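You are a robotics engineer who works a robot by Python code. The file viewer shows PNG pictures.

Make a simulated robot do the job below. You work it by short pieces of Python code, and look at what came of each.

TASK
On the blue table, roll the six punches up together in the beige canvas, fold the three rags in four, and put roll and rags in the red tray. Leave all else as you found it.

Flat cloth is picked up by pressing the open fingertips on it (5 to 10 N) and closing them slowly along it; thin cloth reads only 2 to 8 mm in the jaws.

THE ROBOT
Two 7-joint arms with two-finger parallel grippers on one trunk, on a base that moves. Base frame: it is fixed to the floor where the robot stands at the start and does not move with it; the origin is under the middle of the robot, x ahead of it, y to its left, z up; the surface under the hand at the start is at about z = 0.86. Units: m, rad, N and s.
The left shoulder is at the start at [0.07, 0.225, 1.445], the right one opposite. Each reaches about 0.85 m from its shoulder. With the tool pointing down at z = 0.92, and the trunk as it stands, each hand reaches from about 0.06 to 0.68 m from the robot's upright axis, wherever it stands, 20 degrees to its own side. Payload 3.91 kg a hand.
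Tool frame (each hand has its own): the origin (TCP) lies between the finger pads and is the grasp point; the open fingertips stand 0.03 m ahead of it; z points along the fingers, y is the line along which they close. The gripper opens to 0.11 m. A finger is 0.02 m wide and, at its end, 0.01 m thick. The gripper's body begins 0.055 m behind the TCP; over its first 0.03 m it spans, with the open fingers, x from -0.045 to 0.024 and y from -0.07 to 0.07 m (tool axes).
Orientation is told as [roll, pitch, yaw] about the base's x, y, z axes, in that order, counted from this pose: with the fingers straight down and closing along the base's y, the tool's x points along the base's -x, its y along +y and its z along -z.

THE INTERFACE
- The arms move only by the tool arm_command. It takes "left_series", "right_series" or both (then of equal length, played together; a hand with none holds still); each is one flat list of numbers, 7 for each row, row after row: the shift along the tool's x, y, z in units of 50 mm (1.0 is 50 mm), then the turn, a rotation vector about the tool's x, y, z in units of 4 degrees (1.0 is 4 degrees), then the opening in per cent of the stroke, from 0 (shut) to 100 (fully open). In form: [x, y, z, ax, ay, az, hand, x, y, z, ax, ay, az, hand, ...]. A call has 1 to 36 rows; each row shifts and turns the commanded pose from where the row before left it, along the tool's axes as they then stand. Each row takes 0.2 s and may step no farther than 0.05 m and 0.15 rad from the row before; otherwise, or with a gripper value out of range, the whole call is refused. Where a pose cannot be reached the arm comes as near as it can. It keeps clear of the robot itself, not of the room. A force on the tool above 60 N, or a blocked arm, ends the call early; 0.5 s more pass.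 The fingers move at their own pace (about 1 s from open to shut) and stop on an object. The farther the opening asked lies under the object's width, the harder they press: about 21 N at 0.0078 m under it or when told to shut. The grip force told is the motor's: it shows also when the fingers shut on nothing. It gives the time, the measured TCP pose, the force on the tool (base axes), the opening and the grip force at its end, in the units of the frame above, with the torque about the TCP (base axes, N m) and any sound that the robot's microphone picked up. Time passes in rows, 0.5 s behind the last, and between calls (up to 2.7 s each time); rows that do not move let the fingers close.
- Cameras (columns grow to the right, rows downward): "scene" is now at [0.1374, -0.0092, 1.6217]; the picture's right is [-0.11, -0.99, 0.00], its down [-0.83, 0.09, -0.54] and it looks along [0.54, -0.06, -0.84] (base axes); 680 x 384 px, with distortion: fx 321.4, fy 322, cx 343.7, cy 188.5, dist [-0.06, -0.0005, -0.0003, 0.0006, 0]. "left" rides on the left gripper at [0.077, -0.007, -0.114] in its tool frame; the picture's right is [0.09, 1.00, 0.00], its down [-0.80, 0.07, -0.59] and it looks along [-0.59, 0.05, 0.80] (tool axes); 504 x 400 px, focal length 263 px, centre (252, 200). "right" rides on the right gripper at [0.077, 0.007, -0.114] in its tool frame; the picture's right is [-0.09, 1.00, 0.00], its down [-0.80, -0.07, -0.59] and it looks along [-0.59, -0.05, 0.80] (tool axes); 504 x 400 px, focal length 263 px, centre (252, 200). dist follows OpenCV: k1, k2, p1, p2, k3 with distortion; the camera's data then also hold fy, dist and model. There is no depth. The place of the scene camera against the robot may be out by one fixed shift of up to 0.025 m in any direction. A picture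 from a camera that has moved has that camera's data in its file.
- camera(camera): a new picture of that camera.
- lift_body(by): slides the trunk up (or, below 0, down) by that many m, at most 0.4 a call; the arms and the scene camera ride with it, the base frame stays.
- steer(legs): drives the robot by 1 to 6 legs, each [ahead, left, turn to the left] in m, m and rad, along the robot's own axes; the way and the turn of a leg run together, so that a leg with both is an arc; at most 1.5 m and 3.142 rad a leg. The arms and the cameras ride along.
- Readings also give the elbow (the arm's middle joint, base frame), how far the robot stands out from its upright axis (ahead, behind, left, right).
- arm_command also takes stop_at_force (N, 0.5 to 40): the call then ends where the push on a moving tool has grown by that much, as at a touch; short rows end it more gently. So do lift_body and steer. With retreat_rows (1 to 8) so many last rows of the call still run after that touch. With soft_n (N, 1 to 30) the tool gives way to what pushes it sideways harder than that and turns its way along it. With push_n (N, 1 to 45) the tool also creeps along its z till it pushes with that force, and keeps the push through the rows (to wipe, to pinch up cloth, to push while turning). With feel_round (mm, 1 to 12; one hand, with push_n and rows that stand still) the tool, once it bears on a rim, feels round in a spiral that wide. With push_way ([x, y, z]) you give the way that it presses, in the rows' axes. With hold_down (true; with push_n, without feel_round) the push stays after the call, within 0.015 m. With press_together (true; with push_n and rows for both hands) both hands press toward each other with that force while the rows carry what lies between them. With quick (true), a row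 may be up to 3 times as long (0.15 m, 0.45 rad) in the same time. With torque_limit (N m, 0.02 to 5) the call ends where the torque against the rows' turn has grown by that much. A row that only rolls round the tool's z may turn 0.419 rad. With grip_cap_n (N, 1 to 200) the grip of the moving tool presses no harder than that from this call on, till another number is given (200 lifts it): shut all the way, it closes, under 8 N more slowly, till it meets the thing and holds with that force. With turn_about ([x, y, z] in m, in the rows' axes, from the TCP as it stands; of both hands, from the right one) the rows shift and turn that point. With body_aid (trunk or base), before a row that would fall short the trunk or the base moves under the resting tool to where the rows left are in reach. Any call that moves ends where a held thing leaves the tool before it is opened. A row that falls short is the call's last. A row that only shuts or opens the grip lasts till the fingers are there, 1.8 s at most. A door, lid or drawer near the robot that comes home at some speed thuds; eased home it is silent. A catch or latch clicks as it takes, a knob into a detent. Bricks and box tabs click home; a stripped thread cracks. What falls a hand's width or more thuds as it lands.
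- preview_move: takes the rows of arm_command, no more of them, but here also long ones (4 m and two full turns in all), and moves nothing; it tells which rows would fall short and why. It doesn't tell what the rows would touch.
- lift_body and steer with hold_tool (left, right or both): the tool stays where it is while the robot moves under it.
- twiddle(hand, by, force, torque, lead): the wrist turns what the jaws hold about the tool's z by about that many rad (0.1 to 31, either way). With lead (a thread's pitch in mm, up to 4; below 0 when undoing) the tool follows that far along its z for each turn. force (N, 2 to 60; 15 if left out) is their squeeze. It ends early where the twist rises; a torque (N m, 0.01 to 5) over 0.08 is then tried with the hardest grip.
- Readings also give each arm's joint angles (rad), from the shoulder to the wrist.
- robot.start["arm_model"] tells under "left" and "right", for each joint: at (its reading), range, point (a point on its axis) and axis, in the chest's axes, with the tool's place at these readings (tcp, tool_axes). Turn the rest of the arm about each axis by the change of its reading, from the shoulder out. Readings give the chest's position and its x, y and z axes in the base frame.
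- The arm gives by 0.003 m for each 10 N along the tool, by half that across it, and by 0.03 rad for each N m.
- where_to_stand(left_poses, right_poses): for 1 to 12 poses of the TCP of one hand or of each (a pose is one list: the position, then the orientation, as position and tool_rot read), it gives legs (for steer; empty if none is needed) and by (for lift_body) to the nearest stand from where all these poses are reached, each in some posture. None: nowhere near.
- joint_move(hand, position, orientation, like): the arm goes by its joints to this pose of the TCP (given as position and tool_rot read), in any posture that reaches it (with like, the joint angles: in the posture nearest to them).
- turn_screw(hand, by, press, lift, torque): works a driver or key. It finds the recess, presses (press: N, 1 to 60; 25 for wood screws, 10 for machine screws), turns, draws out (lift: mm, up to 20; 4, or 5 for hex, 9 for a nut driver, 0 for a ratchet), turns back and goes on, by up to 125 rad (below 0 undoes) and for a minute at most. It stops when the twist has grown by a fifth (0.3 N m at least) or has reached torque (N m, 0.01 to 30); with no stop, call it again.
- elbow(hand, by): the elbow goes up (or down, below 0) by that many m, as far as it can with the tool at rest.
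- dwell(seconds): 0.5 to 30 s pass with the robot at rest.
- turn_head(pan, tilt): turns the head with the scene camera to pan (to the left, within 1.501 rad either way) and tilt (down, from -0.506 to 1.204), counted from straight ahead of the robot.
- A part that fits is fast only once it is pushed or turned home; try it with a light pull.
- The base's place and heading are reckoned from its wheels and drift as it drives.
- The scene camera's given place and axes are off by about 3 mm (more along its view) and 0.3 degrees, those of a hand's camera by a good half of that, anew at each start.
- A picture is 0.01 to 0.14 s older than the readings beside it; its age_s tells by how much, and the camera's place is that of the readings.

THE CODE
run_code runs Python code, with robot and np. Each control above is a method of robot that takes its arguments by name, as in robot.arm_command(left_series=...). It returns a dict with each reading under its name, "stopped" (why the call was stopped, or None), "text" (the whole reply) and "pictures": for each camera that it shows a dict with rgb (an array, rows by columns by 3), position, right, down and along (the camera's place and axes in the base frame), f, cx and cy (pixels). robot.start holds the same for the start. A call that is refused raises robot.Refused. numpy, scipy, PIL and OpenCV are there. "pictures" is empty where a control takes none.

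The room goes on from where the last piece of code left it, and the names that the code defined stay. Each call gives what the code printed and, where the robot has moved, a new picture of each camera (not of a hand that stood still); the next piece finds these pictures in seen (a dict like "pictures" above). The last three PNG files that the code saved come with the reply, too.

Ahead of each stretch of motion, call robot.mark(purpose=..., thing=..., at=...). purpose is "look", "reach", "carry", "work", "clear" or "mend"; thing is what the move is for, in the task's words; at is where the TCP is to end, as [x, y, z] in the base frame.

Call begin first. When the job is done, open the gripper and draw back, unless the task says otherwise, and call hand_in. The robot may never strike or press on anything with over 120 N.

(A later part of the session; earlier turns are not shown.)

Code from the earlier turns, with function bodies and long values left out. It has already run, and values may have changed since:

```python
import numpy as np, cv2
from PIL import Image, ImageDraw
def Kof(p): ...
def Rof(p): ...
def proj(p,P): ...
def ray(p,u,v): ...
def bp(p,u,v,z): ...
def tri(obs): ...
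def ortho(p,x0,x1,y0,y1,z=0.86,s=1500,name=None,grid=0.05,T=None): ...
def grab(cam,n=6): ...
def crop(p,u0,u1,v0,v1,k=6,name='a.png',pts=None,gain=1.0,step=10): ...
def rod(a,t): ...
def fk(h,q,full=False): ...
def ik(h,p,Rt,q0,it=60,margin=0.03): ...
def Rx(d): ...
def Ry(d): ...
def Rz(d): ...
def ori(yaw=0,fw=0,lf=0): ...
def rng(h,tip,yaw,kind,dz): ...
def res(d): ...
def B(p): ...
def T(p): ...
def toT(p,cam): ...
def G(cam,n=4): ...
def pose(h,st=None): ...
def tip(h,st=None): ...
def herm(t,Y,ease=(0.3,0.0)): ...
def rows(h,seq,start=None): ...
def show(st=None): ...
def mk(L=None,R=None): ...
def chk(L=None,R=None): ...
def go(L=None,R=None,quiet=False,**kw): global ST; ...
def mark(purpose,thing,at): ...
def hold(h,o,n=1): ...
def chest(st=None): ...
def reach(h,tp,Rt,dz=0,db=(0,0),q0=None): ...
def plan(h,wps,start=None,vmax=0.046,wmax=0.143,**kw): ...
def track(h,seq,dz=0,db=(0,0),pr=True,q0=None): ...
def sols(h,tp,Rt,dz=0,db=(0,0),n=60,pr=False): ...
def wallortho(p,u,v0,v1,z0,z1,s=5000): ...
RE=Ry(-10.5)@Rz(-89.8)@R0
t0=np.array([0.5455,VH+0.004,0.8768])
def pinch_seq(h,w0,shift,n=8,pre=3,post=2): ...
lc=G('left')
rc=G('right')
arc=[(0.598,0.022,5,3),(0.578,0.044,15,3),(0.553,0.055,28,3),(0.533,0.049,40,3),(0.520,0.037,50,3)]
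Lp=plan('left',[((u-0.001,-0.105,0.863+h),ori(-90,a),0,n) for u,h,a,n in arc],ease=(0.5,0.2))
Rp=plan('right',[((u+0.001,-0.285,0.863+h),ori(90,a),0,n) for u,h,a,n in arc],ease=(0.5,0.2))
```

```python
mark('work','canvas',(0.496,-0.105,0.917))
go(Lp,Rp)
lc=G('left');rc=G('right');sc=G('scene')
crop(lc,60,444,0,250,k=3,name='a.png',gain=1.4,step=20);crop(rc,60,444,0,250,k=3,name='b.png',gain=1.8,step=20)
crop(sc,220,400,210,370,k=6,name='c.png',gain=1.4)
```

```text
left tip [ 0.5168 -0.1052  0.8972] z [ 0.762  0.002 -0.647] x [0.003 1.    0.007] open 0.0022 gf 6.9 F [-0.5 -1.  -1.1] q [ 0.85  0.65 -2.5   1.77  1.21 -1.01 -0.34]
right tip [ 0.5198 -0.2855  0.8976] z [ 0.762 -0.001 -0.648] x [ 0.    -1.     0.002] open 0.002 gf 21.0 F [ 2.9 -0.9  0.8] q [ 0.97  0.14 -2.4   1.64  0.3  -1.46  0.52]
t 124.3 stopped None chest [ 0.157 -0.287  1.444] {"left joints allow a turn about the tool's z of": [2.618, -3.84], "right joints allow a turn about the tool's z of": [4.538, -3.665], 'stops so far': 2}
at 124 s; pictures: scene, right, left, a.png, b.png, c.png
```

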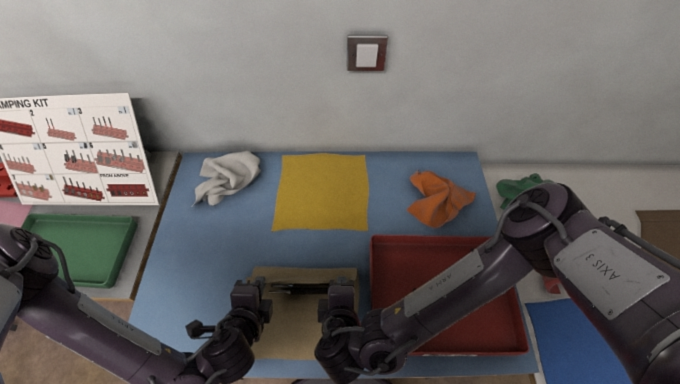

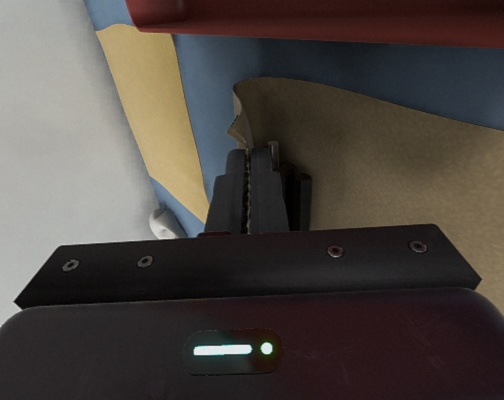

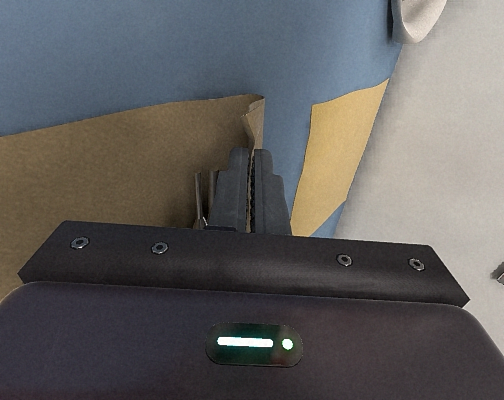

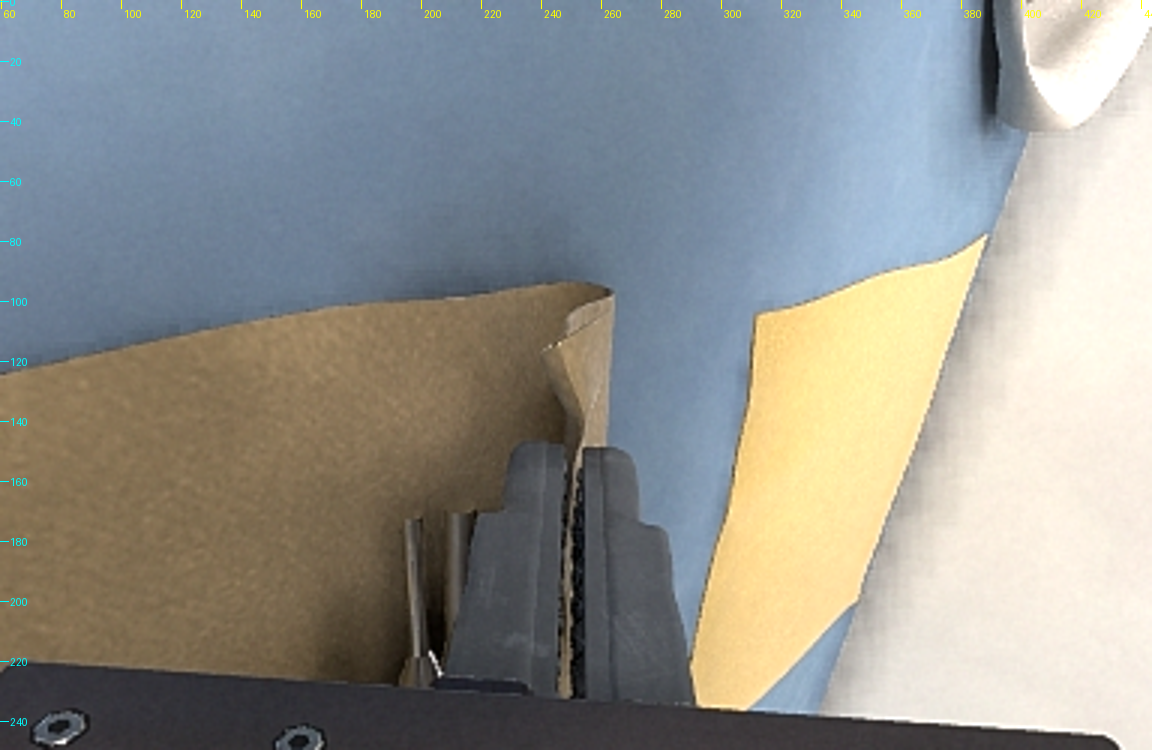

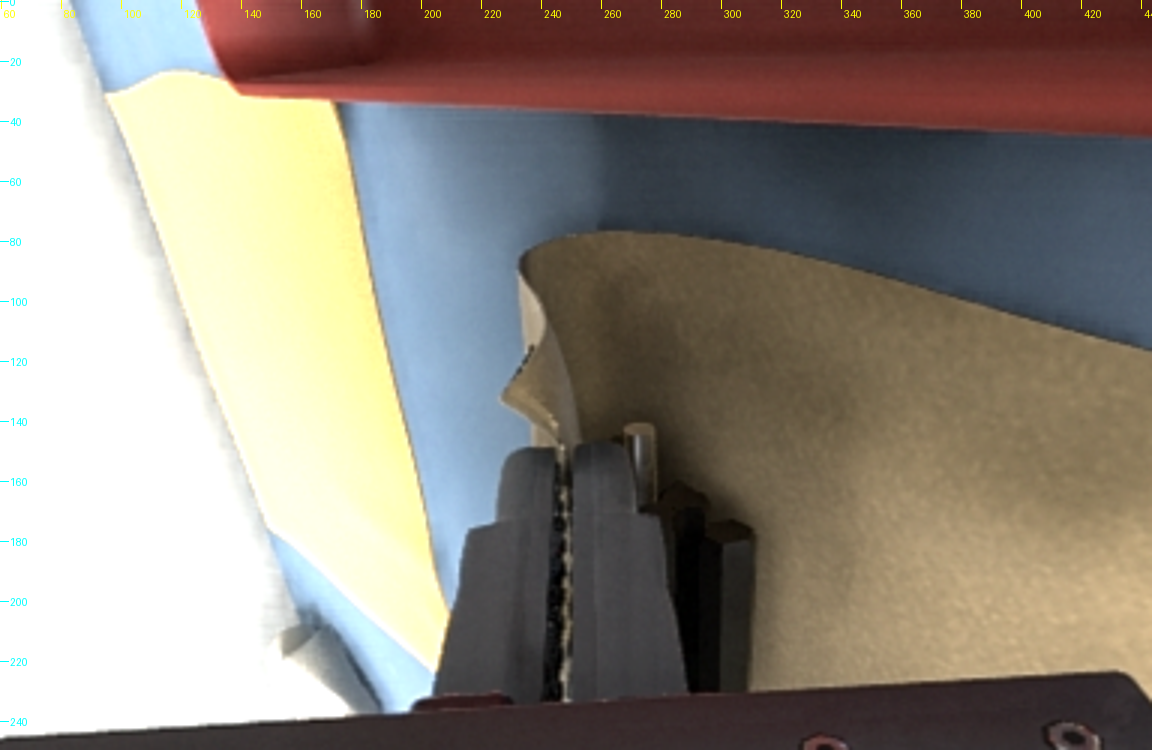

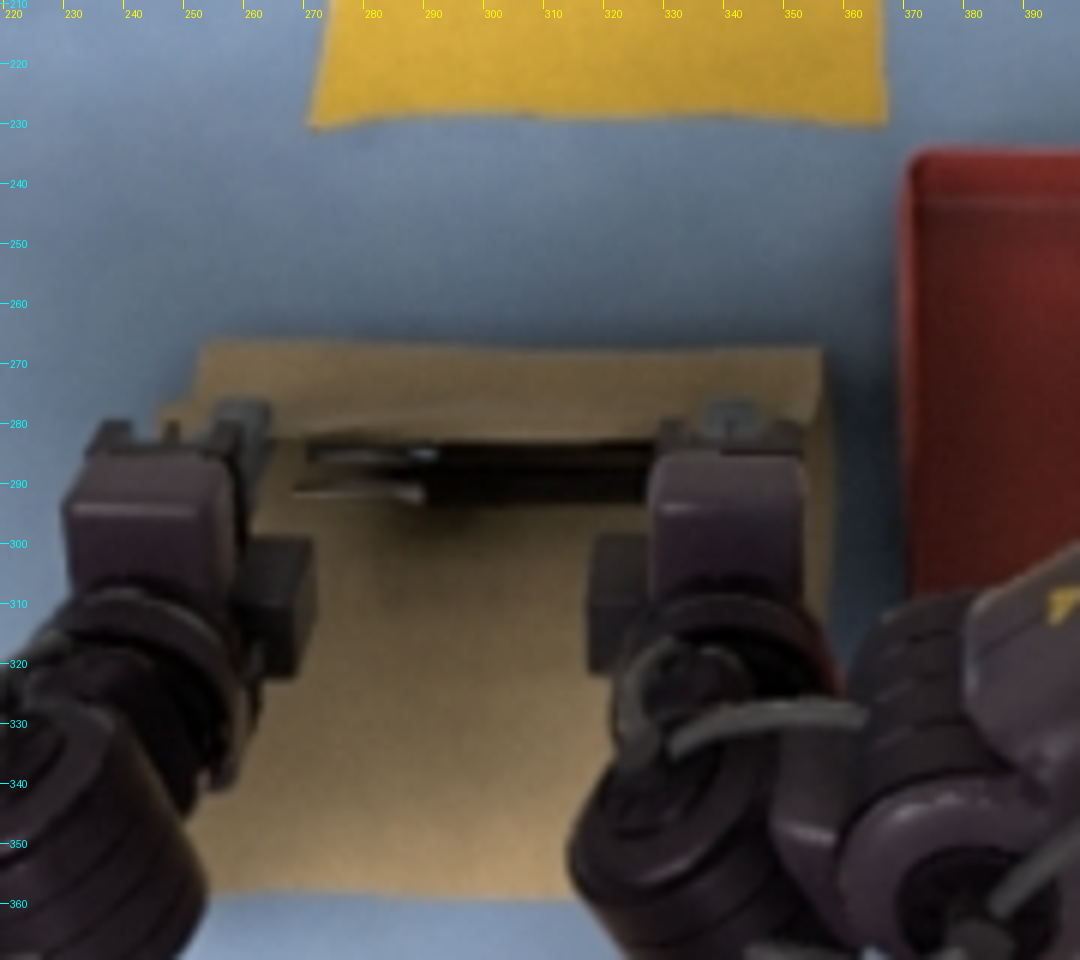

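```python
def bpv(p,u,v,vv):
    r=ray(p,u,v);o=p['position'];return o+r*(vv-o[1])/r[1]
def side(p,vv,u0,u1,z0,z1,s=8000,name=None,gain=1.5):
    zs=z1-np.arange(int((z1-z0)*s))/s; us=u0+np.arange(int((u1-u0)*s))/s
    Z,U=np.meshgrid(zs,us,indexing='ij');P=np.stack([U,np.full_like(Z,vv),Z],-1)
    uv=proj(p,P).astype(np.float32)
    o=cv2.remap(np.clip(p['rgb']*gain,0,255).astype(np.uint8),uv[...,0],uv[...,1],cv2.INTER_CUBIC)
    im=Image.fromarray(o);d=ImageDraw.Draw(im,'RGBA')
    for u in np.arange(np.ceil(u0*100)/100,u1,0.01):
        c=(u-u0)*s;d.line([(c,0),(c,o.shape[0])],fill=(255,255,255,50));d.text((c+2,2),'%.2f'%u,fill=(0,255,255))
    for z in np.arange(np.ceil(z0*100)/100,z1,0.01):
        c=(z1-z)*s;d.line([(0,c),(o.shape[1],c)],fill=(255,255,255,50));d.text((2,c-11),'%.2f'%z,fill=(255,255,0))
    if name: im.save(name)
    return im
side(rc,-0.319,0.46,0.60,0.84,0.93,name='a.png',gain=2.0);side(lc,-0.072,0.46,0.60,0.84,0.93,name='b.png')
ortho(sc,0.44,0.62,-0.36,-0.04,z=0.88,s=4000,name='c.png',grid=0.01)
```

```text
at 124 s; pictures: a.png, b.png, c.png
```

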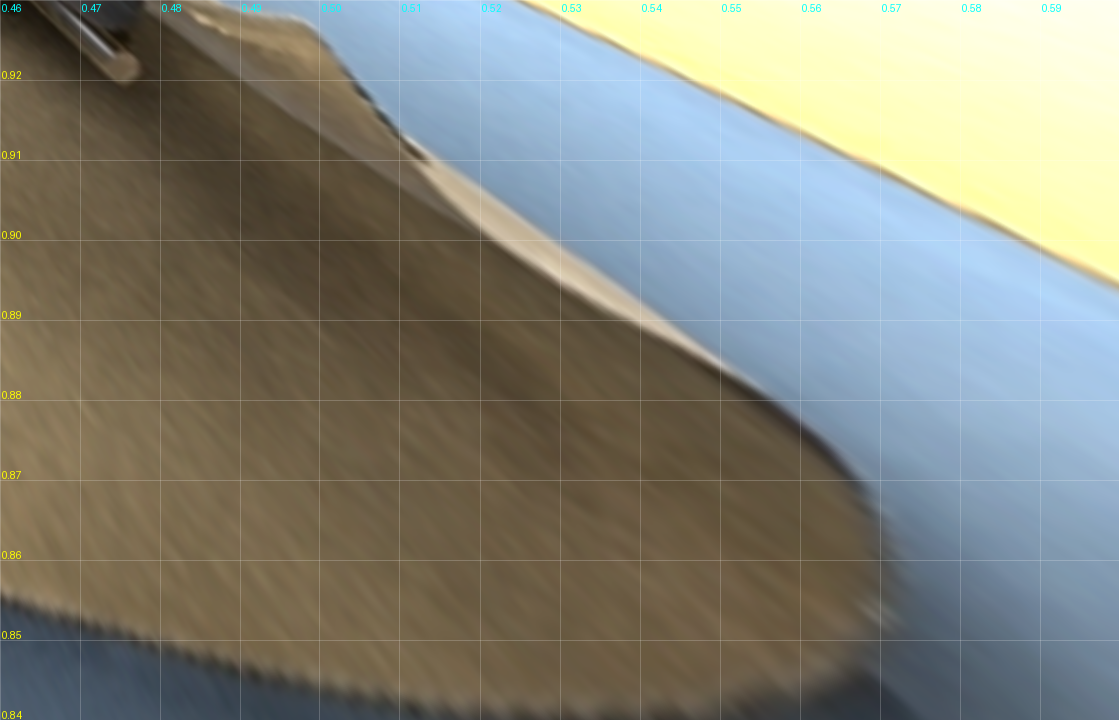

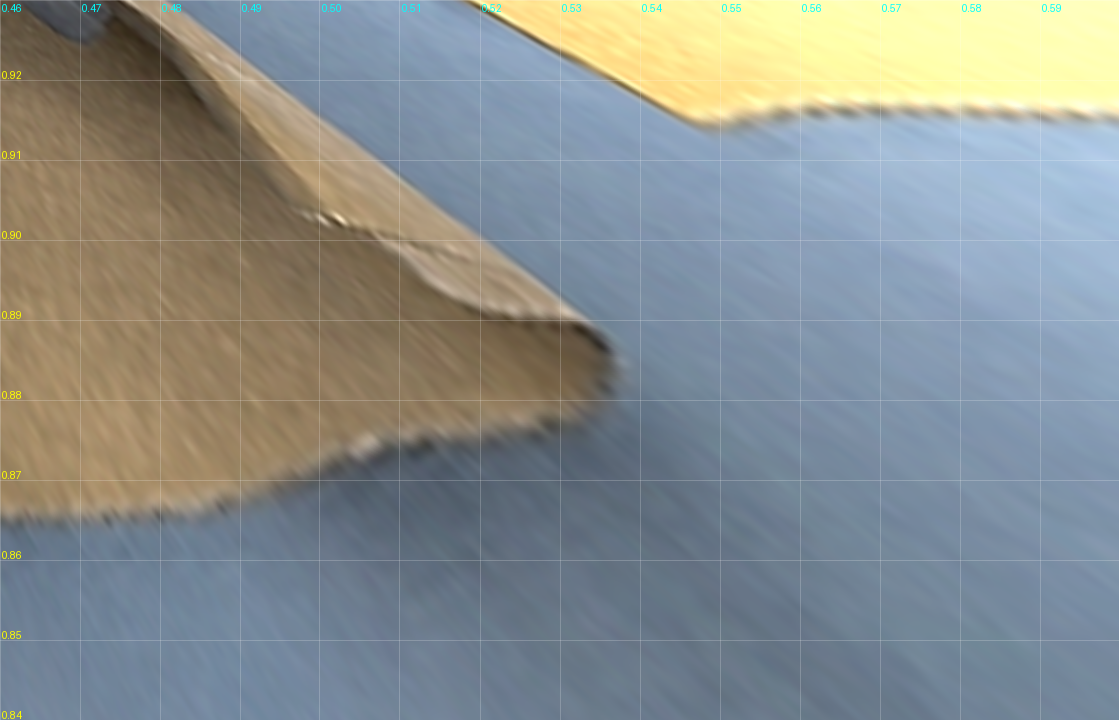

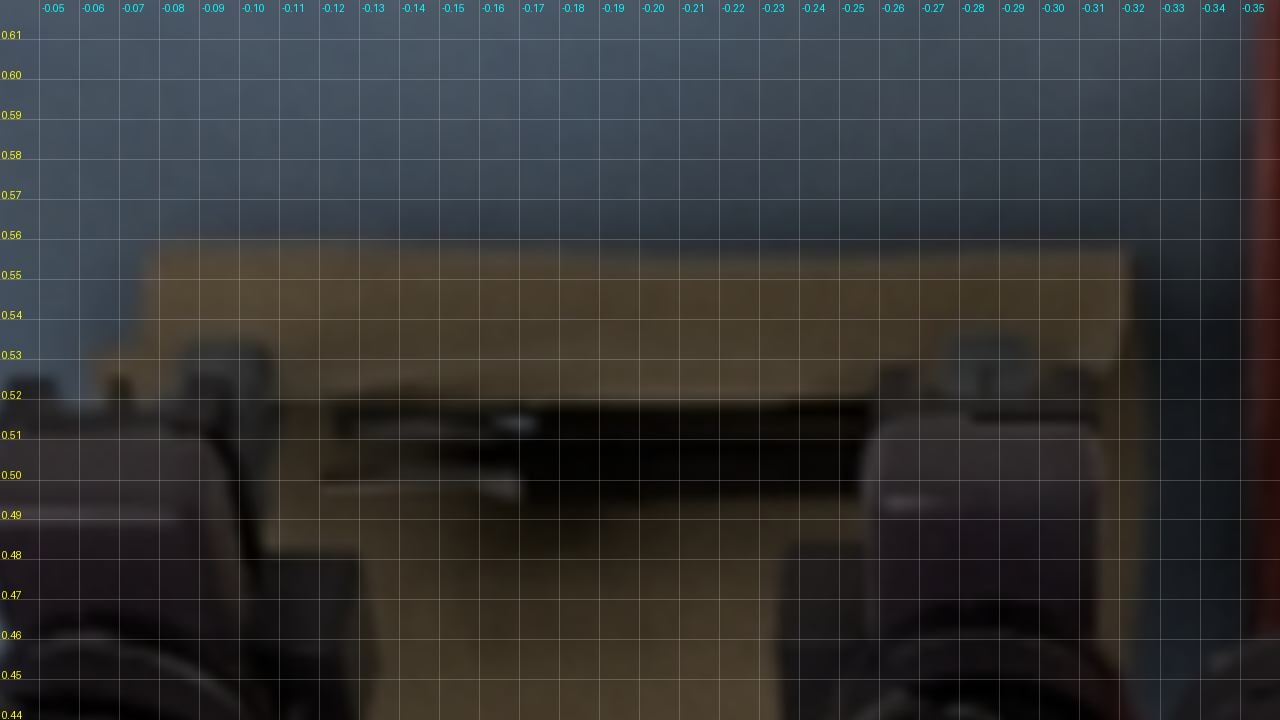

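```python
def rel(h,yaw):
    t=tip(h)
    return plan(h,[(t,None,0.02,2),(t,None,0.02,1),(t+[-0.02,0,0.012],ori(yaw,45),0.022,3),(t+[-0.04,0,0.04],ori(yaw,30),0.03,4)])
Lp=rel('left',-90);Rp=rel('right',90)
track('left',Lp);track('right',Rp);r=chk(Lp,Rp)
mark('clear','canvas',(0.462,-0.105,0.963))
go(Lp,Rp)
lc=G('left');rc=G('right');sc=G('scene')
crop(lc,120,420,40,250,k=4,name='a.png',gain=1.4,step=20);crop(rc,84,384,40,250,k=4,name='b.png',gain=1.8,step=20)
ortho(sc,0.44,0.62,-0.36,-0.04,z=0.875,s=4000,name='c.png',grid=0.01)
```

```text
left min J6 -1.07 max err 0.2 last [ 0.92  1.04 -2.15  2.16  0.22 -1.07  0.09  0.04]
right min J6 -1.46 max err 0.1 last [ 0.6   0.49 -1.73  1.91  0.   -1.42  0.14  0.08]
left 10 rows; max step 0.011 m 0.075 rad
right 10 rows; max step 0.011 m 0.075 rad
every row is in reach
left tip [ 0.4769 -0.1052  0.9368] z [ 0.499 -0.003 -0.867] x [ 0.     1.    -0.003] open 0.0302 gf 0.1 F [ 1.6 -1.  -1.1] q [ 0.77  1.07 -2.    2.16  0.28 -1.06 -0.04]
right tip [ 0.4794 -0.2853  0.9376] z [ 0.503  0.001 -0.864] x [ 0.001 -1.     0.   ] open 0.03 gf 0.0 F [ 0.7 -0.1  0.6] q [ 0.61  0.49 -1.75  1.92  0.02 -1.43  0.14]
t 128.4 stopped None chest [ 0.156 -0.287  1.444] {"left joints allow a turn about the tool's z of": [3.665, -4.712], "right joints allow a turn about the tool's z of": [4.887, -5.236], 'stops so far': 2}
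at 128 s; pictures: scene, right, left, a.png, b.png, c.png
```

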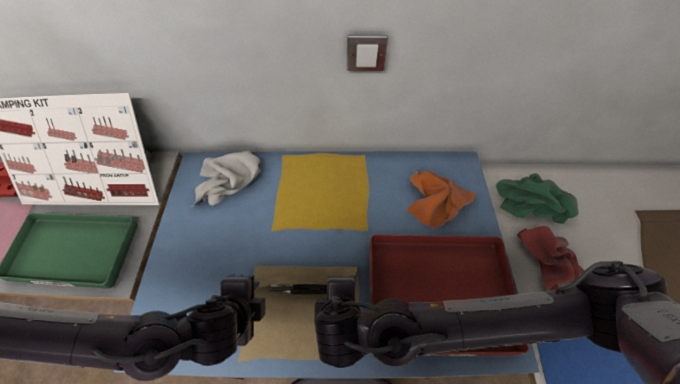

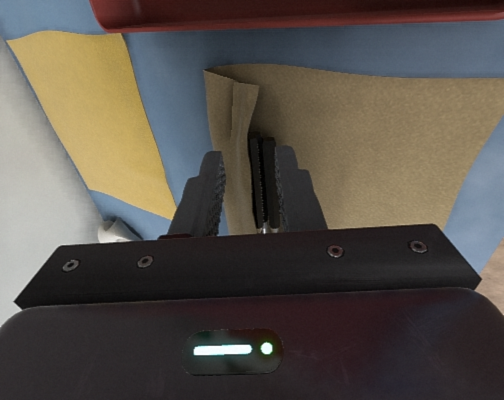

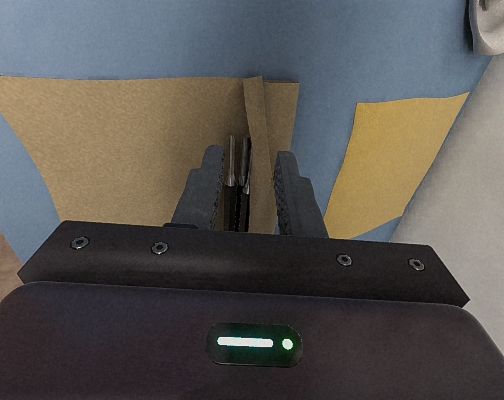

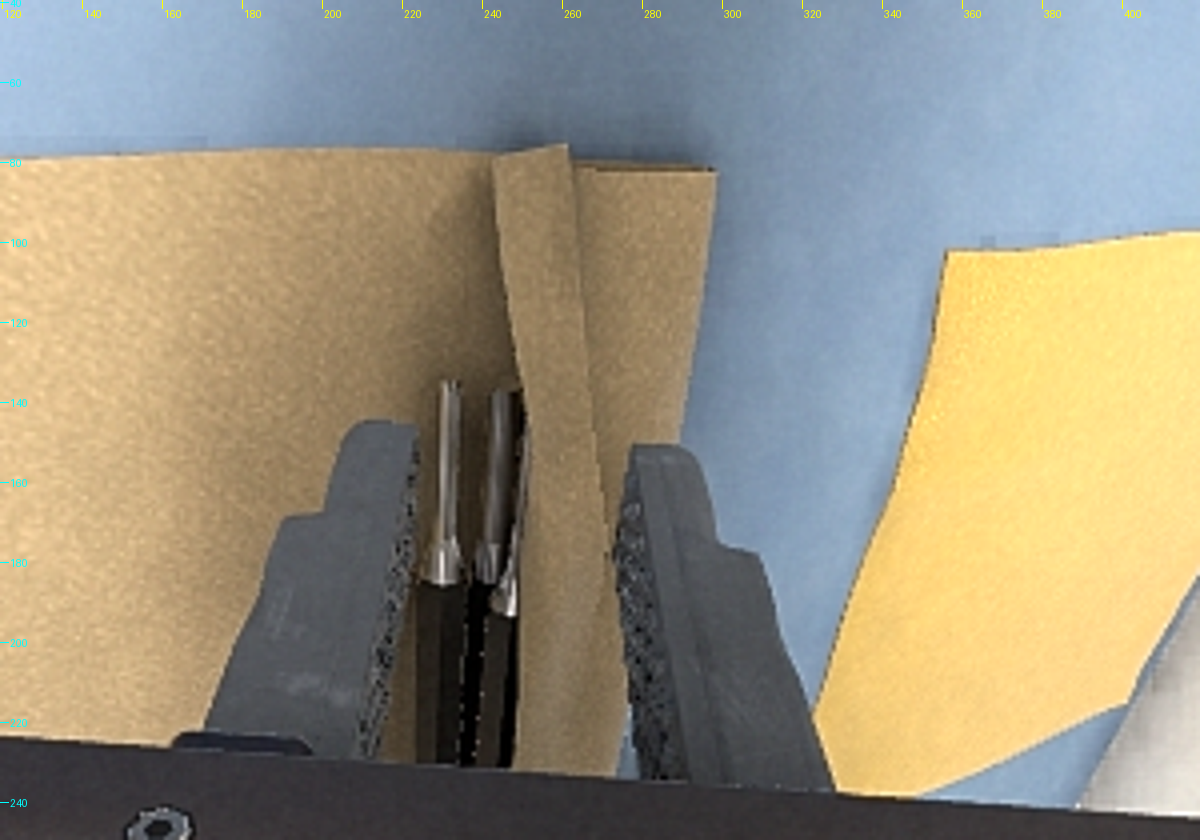

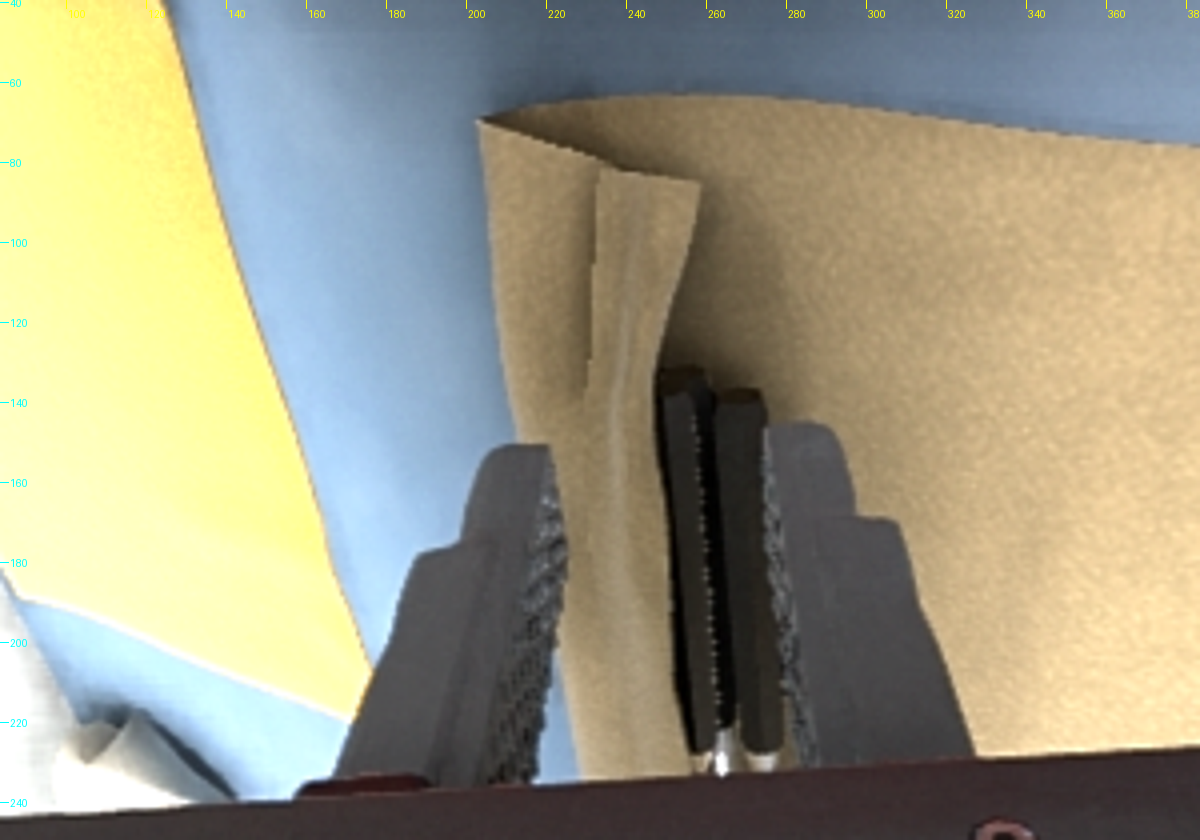

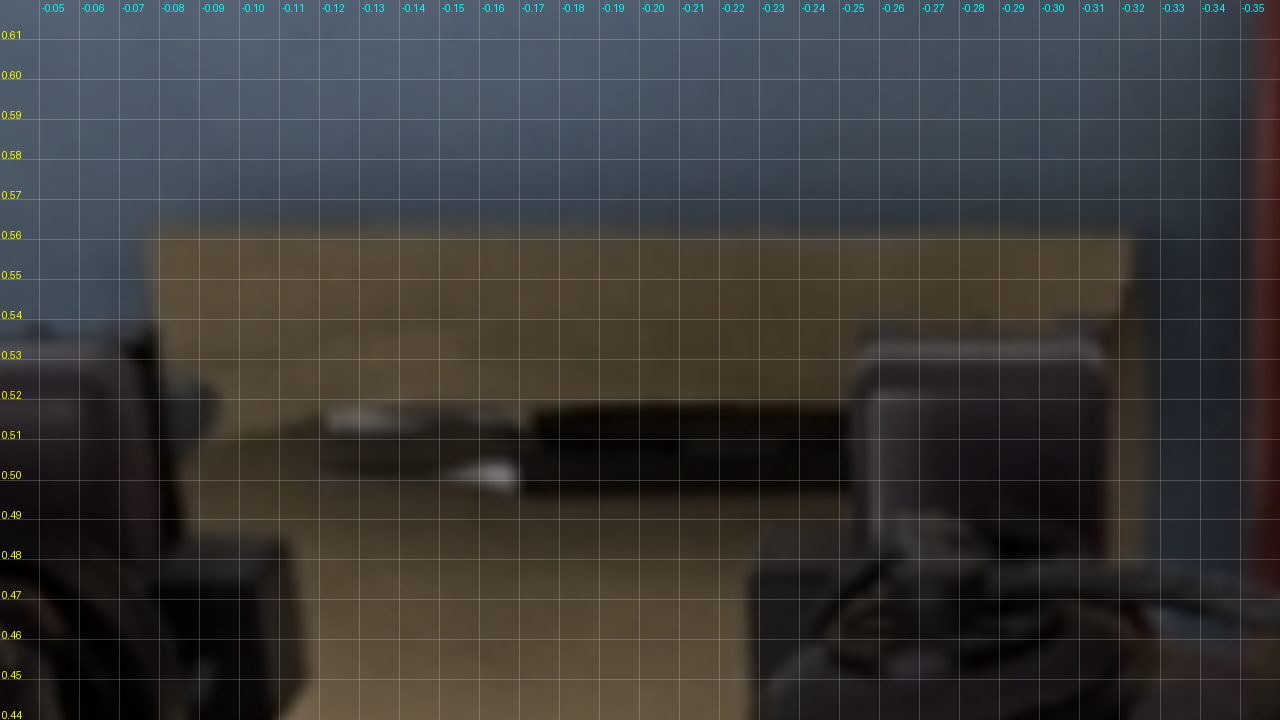

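```python
def gain(p,g):
    q=dict(p);q['rgb']=np.clip(p['rgb']*g,0,255).astype(np.uint8);return q
ortho(gain(lc,1.4),0.46,0.59,-0.20,-0.04,z=0.864,s=7000,name='a.png',grid=0.01);ortho(gain(rc,1.9),0.46,0.59,-0.35,-0.19,z=0.866,s=7000,name='b.png',grid=0.01)
print(lc['position'],rc['position'])
crop(sc,235,375,255,310,k=10,name='c.png',gain=1.8)
```

```text
[ 0.39912487 -0.02817942  1.0588    ] [ 0.40163042 -0.36207674  1.0592    ]
at 128 s; pictures: a.png, b.png, c.png
```

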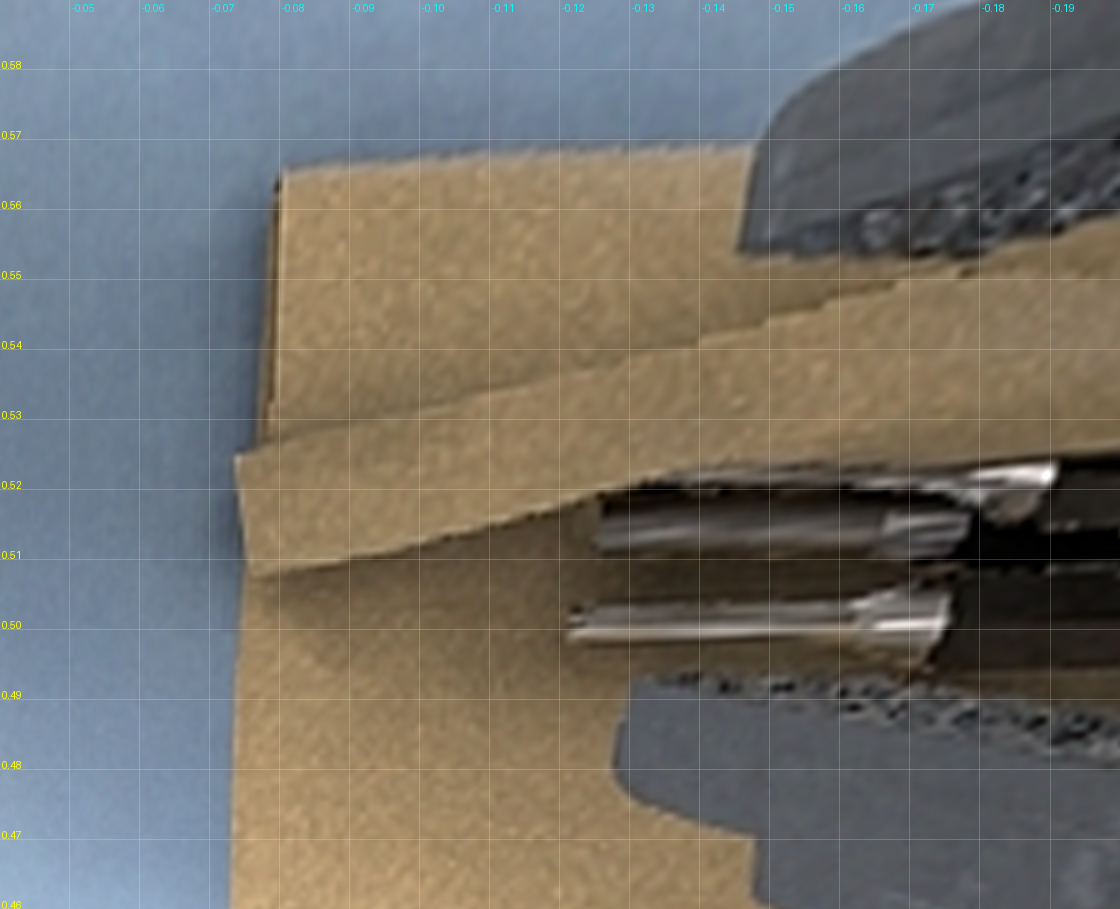

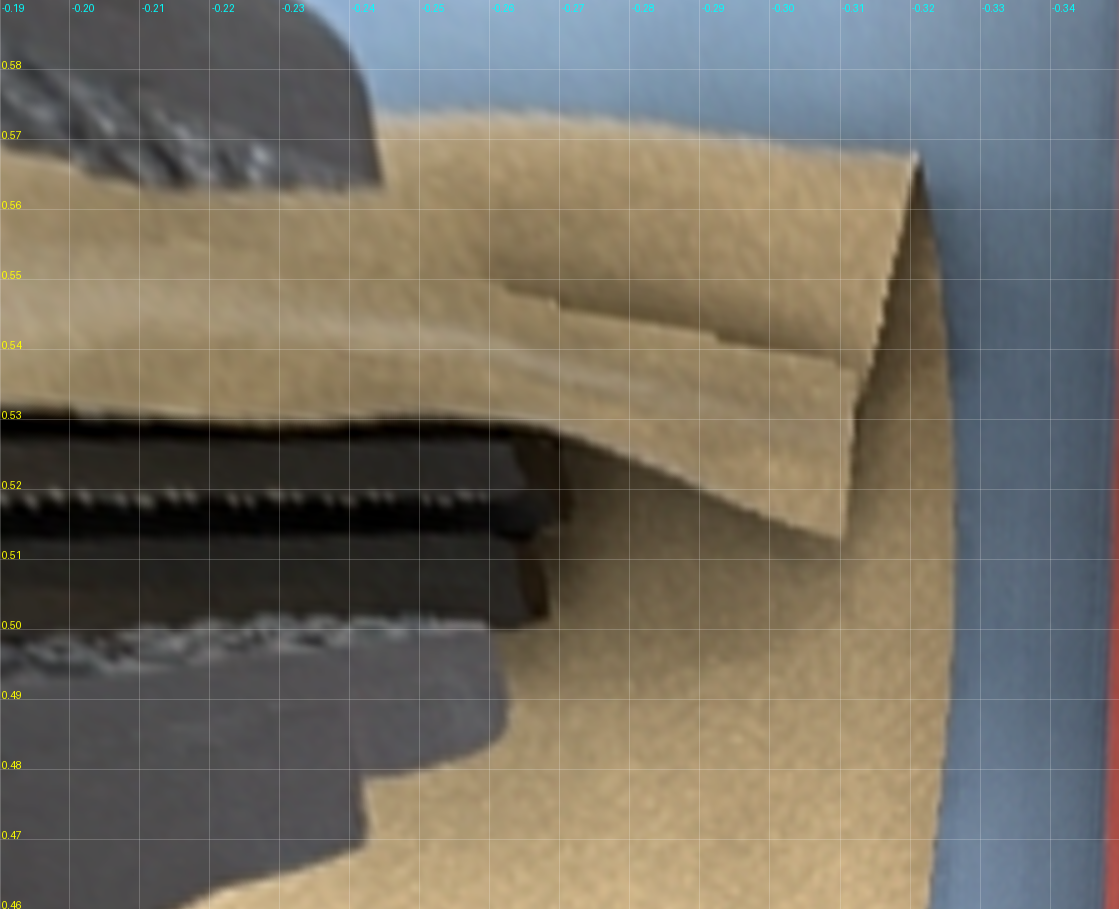

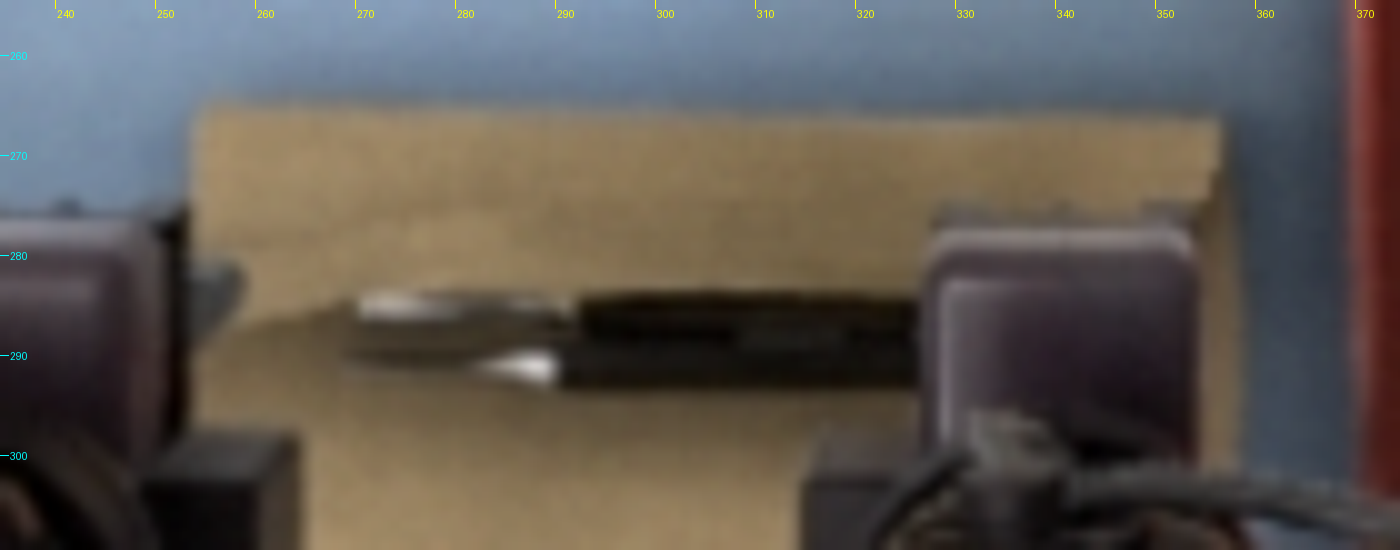

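```python
Lp=plan('left',[((0.524,-0.088,0.895),ori(-90,17),0.0,5),((0.5295,-0.088,0.8675),ori(-90,15),0.0,4)],ease=(0.6,0.3))
Rp=plan('right',[((0.529,-0.307,0.90),ori(90,17),0.0,5),((0.535,-0.305,0.8675),ori(90,15),0.0,4)],ease=(0.6,0.3))
track('left',Lp);track('right',Rp);r=chk(Lp,Rp)
mark('reach','canvas',(0.522,-0.088,0.896))
go(Lp,Rp)
lc=G('left');rc=G('right')
crop(lc,120,420,40,250,k=4,name='a.png',gain=1.4,step=20);crop(rc,84,384,40,250,k=4,name='b.png',gain=1.8,step=20)
```

```text
left min J6 -1.02 max err 0.1 last [ 0.71  0.91 -1.58  1.77 -0.63 -0.76  0.47  0.05]
right min J6 -1.39 max err 0.2 last [ 0.18  0.33 -0.99  1.58 -0.37 -1.24 -0.2   0.07]
left 9 rows; max step 0.017 m 0.055 rad
right 9 rows; max step 0.017 m 0.056 rad
every row is in reach
left tip [ 0.5291 -0.0877  0.8677] z [ 0.264  0.003 -0.965] x [-0.004  1.     0.002] open 0.0 gf 16.2 F [-0.4  0.5 -0.5] q [ 0.7   0.92 -1.58  1.79 -0.61 -0.77  0.46]
right tip [ 0.5353 -0.3047  0.8679] z [ 0.26  -0.003 -0.966] x [-0.004 -1.     0.002] open 0.0 gf 16.7 F [ 0.3 -0.4  0.5] q [ 0.18  0.34 -1.    1.6  -0.36 -1.25 -0.19]
t 131.0 stopped None chest [ 0.156 -0.287  1.444] {"left joints allow a turn about the tool's z of": [4.014, -4.887], "right joints allow a turn about the tool's z of": [2.793, -4.712], 'stops so far': 2}
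at 131 s; pictures: scene, right, left, a.png, b.png
```

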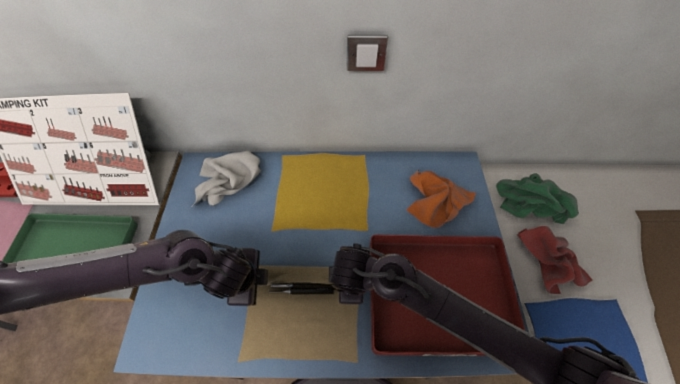

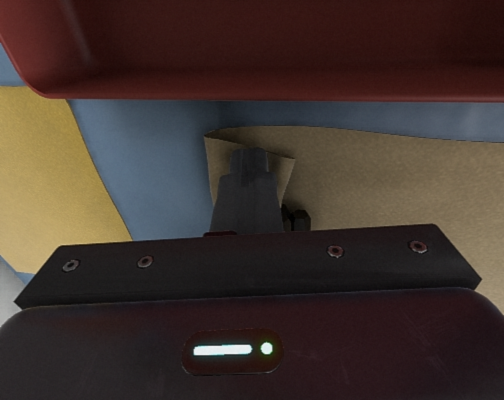

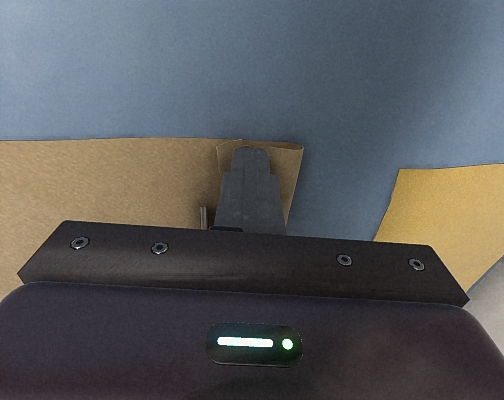

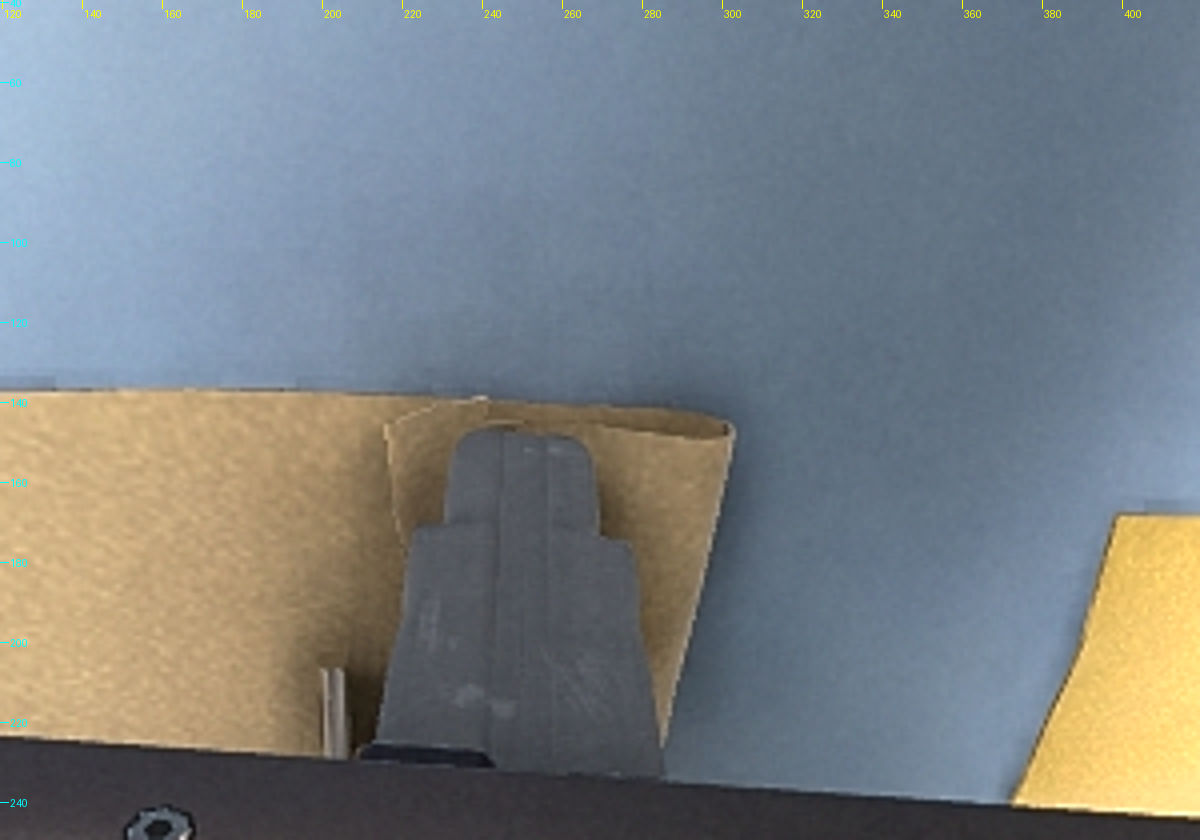

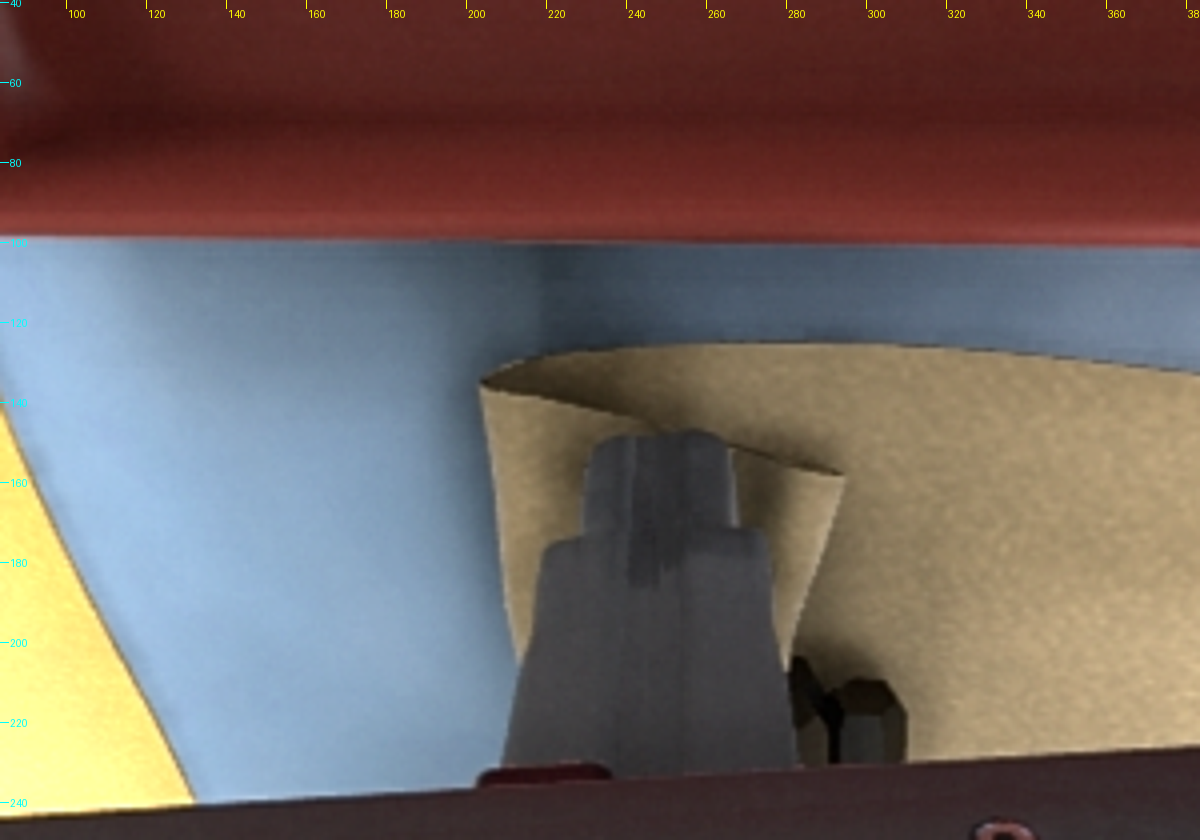

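```python
def drag(h,d,n=9,pre=3,o=0.0):
    p,Rr=pose(h);p=p+[0,0,-0.001]
    return [(p,Rr,o)]*pre+[(p+np.array(d)*(i/n),Rr,o) for i in range(1,n+1)]
mark('work','canvas',(0.481,-0.081,0.894))
go(drag('left',(-0.041,0.007,0)),drag('right',(-0.047,-0.007,0)),push_n=4)
lc=G('left');rc=G('right');sc=G('scene')
crop(lc,120,420,40,250,k=4,name='a.png',gain=1.4,step=20);crop(rc,84,384,40,250,k=4,name='b.png',gain=1.8,step=20)
crop(sc,225,385,245,335,k=9,name='c.png',gain=1.8)
```

```text
left tip [ 0.4929 -0.0833  0.8645] z [ 0.264 -0.003 -0.965] x [-0.005  1.    -0.004] open 0.0 gf 16.4 F [ 4.3 -3.5 10. ] q [ 0.65  0.98 -1.62  1.86 -0.5  -0.81  0.41]
right tip [ 0.4921 -0.3104  0.8642] z [ 0.266  0.005 -0.964] x [-0.006 -1.    -0.007] open 0.0 gf 16.9 F [2.7 1.2 6.8] q [ 0.16  0.43 -1.12  1.69 -0.26 -1.24 -0.15]
t 133.8 stopped None chest [ 0.155 -0.288  1.444] {"left joints allow a turn about the tool's z of": [4.014, -4.712], "right joints allow a turn about the tool's z of": [2.967, -4.712], 'stops so far': 2}
at 134 s; pictures: scene, right, left, a.png, b.png, c.png
```

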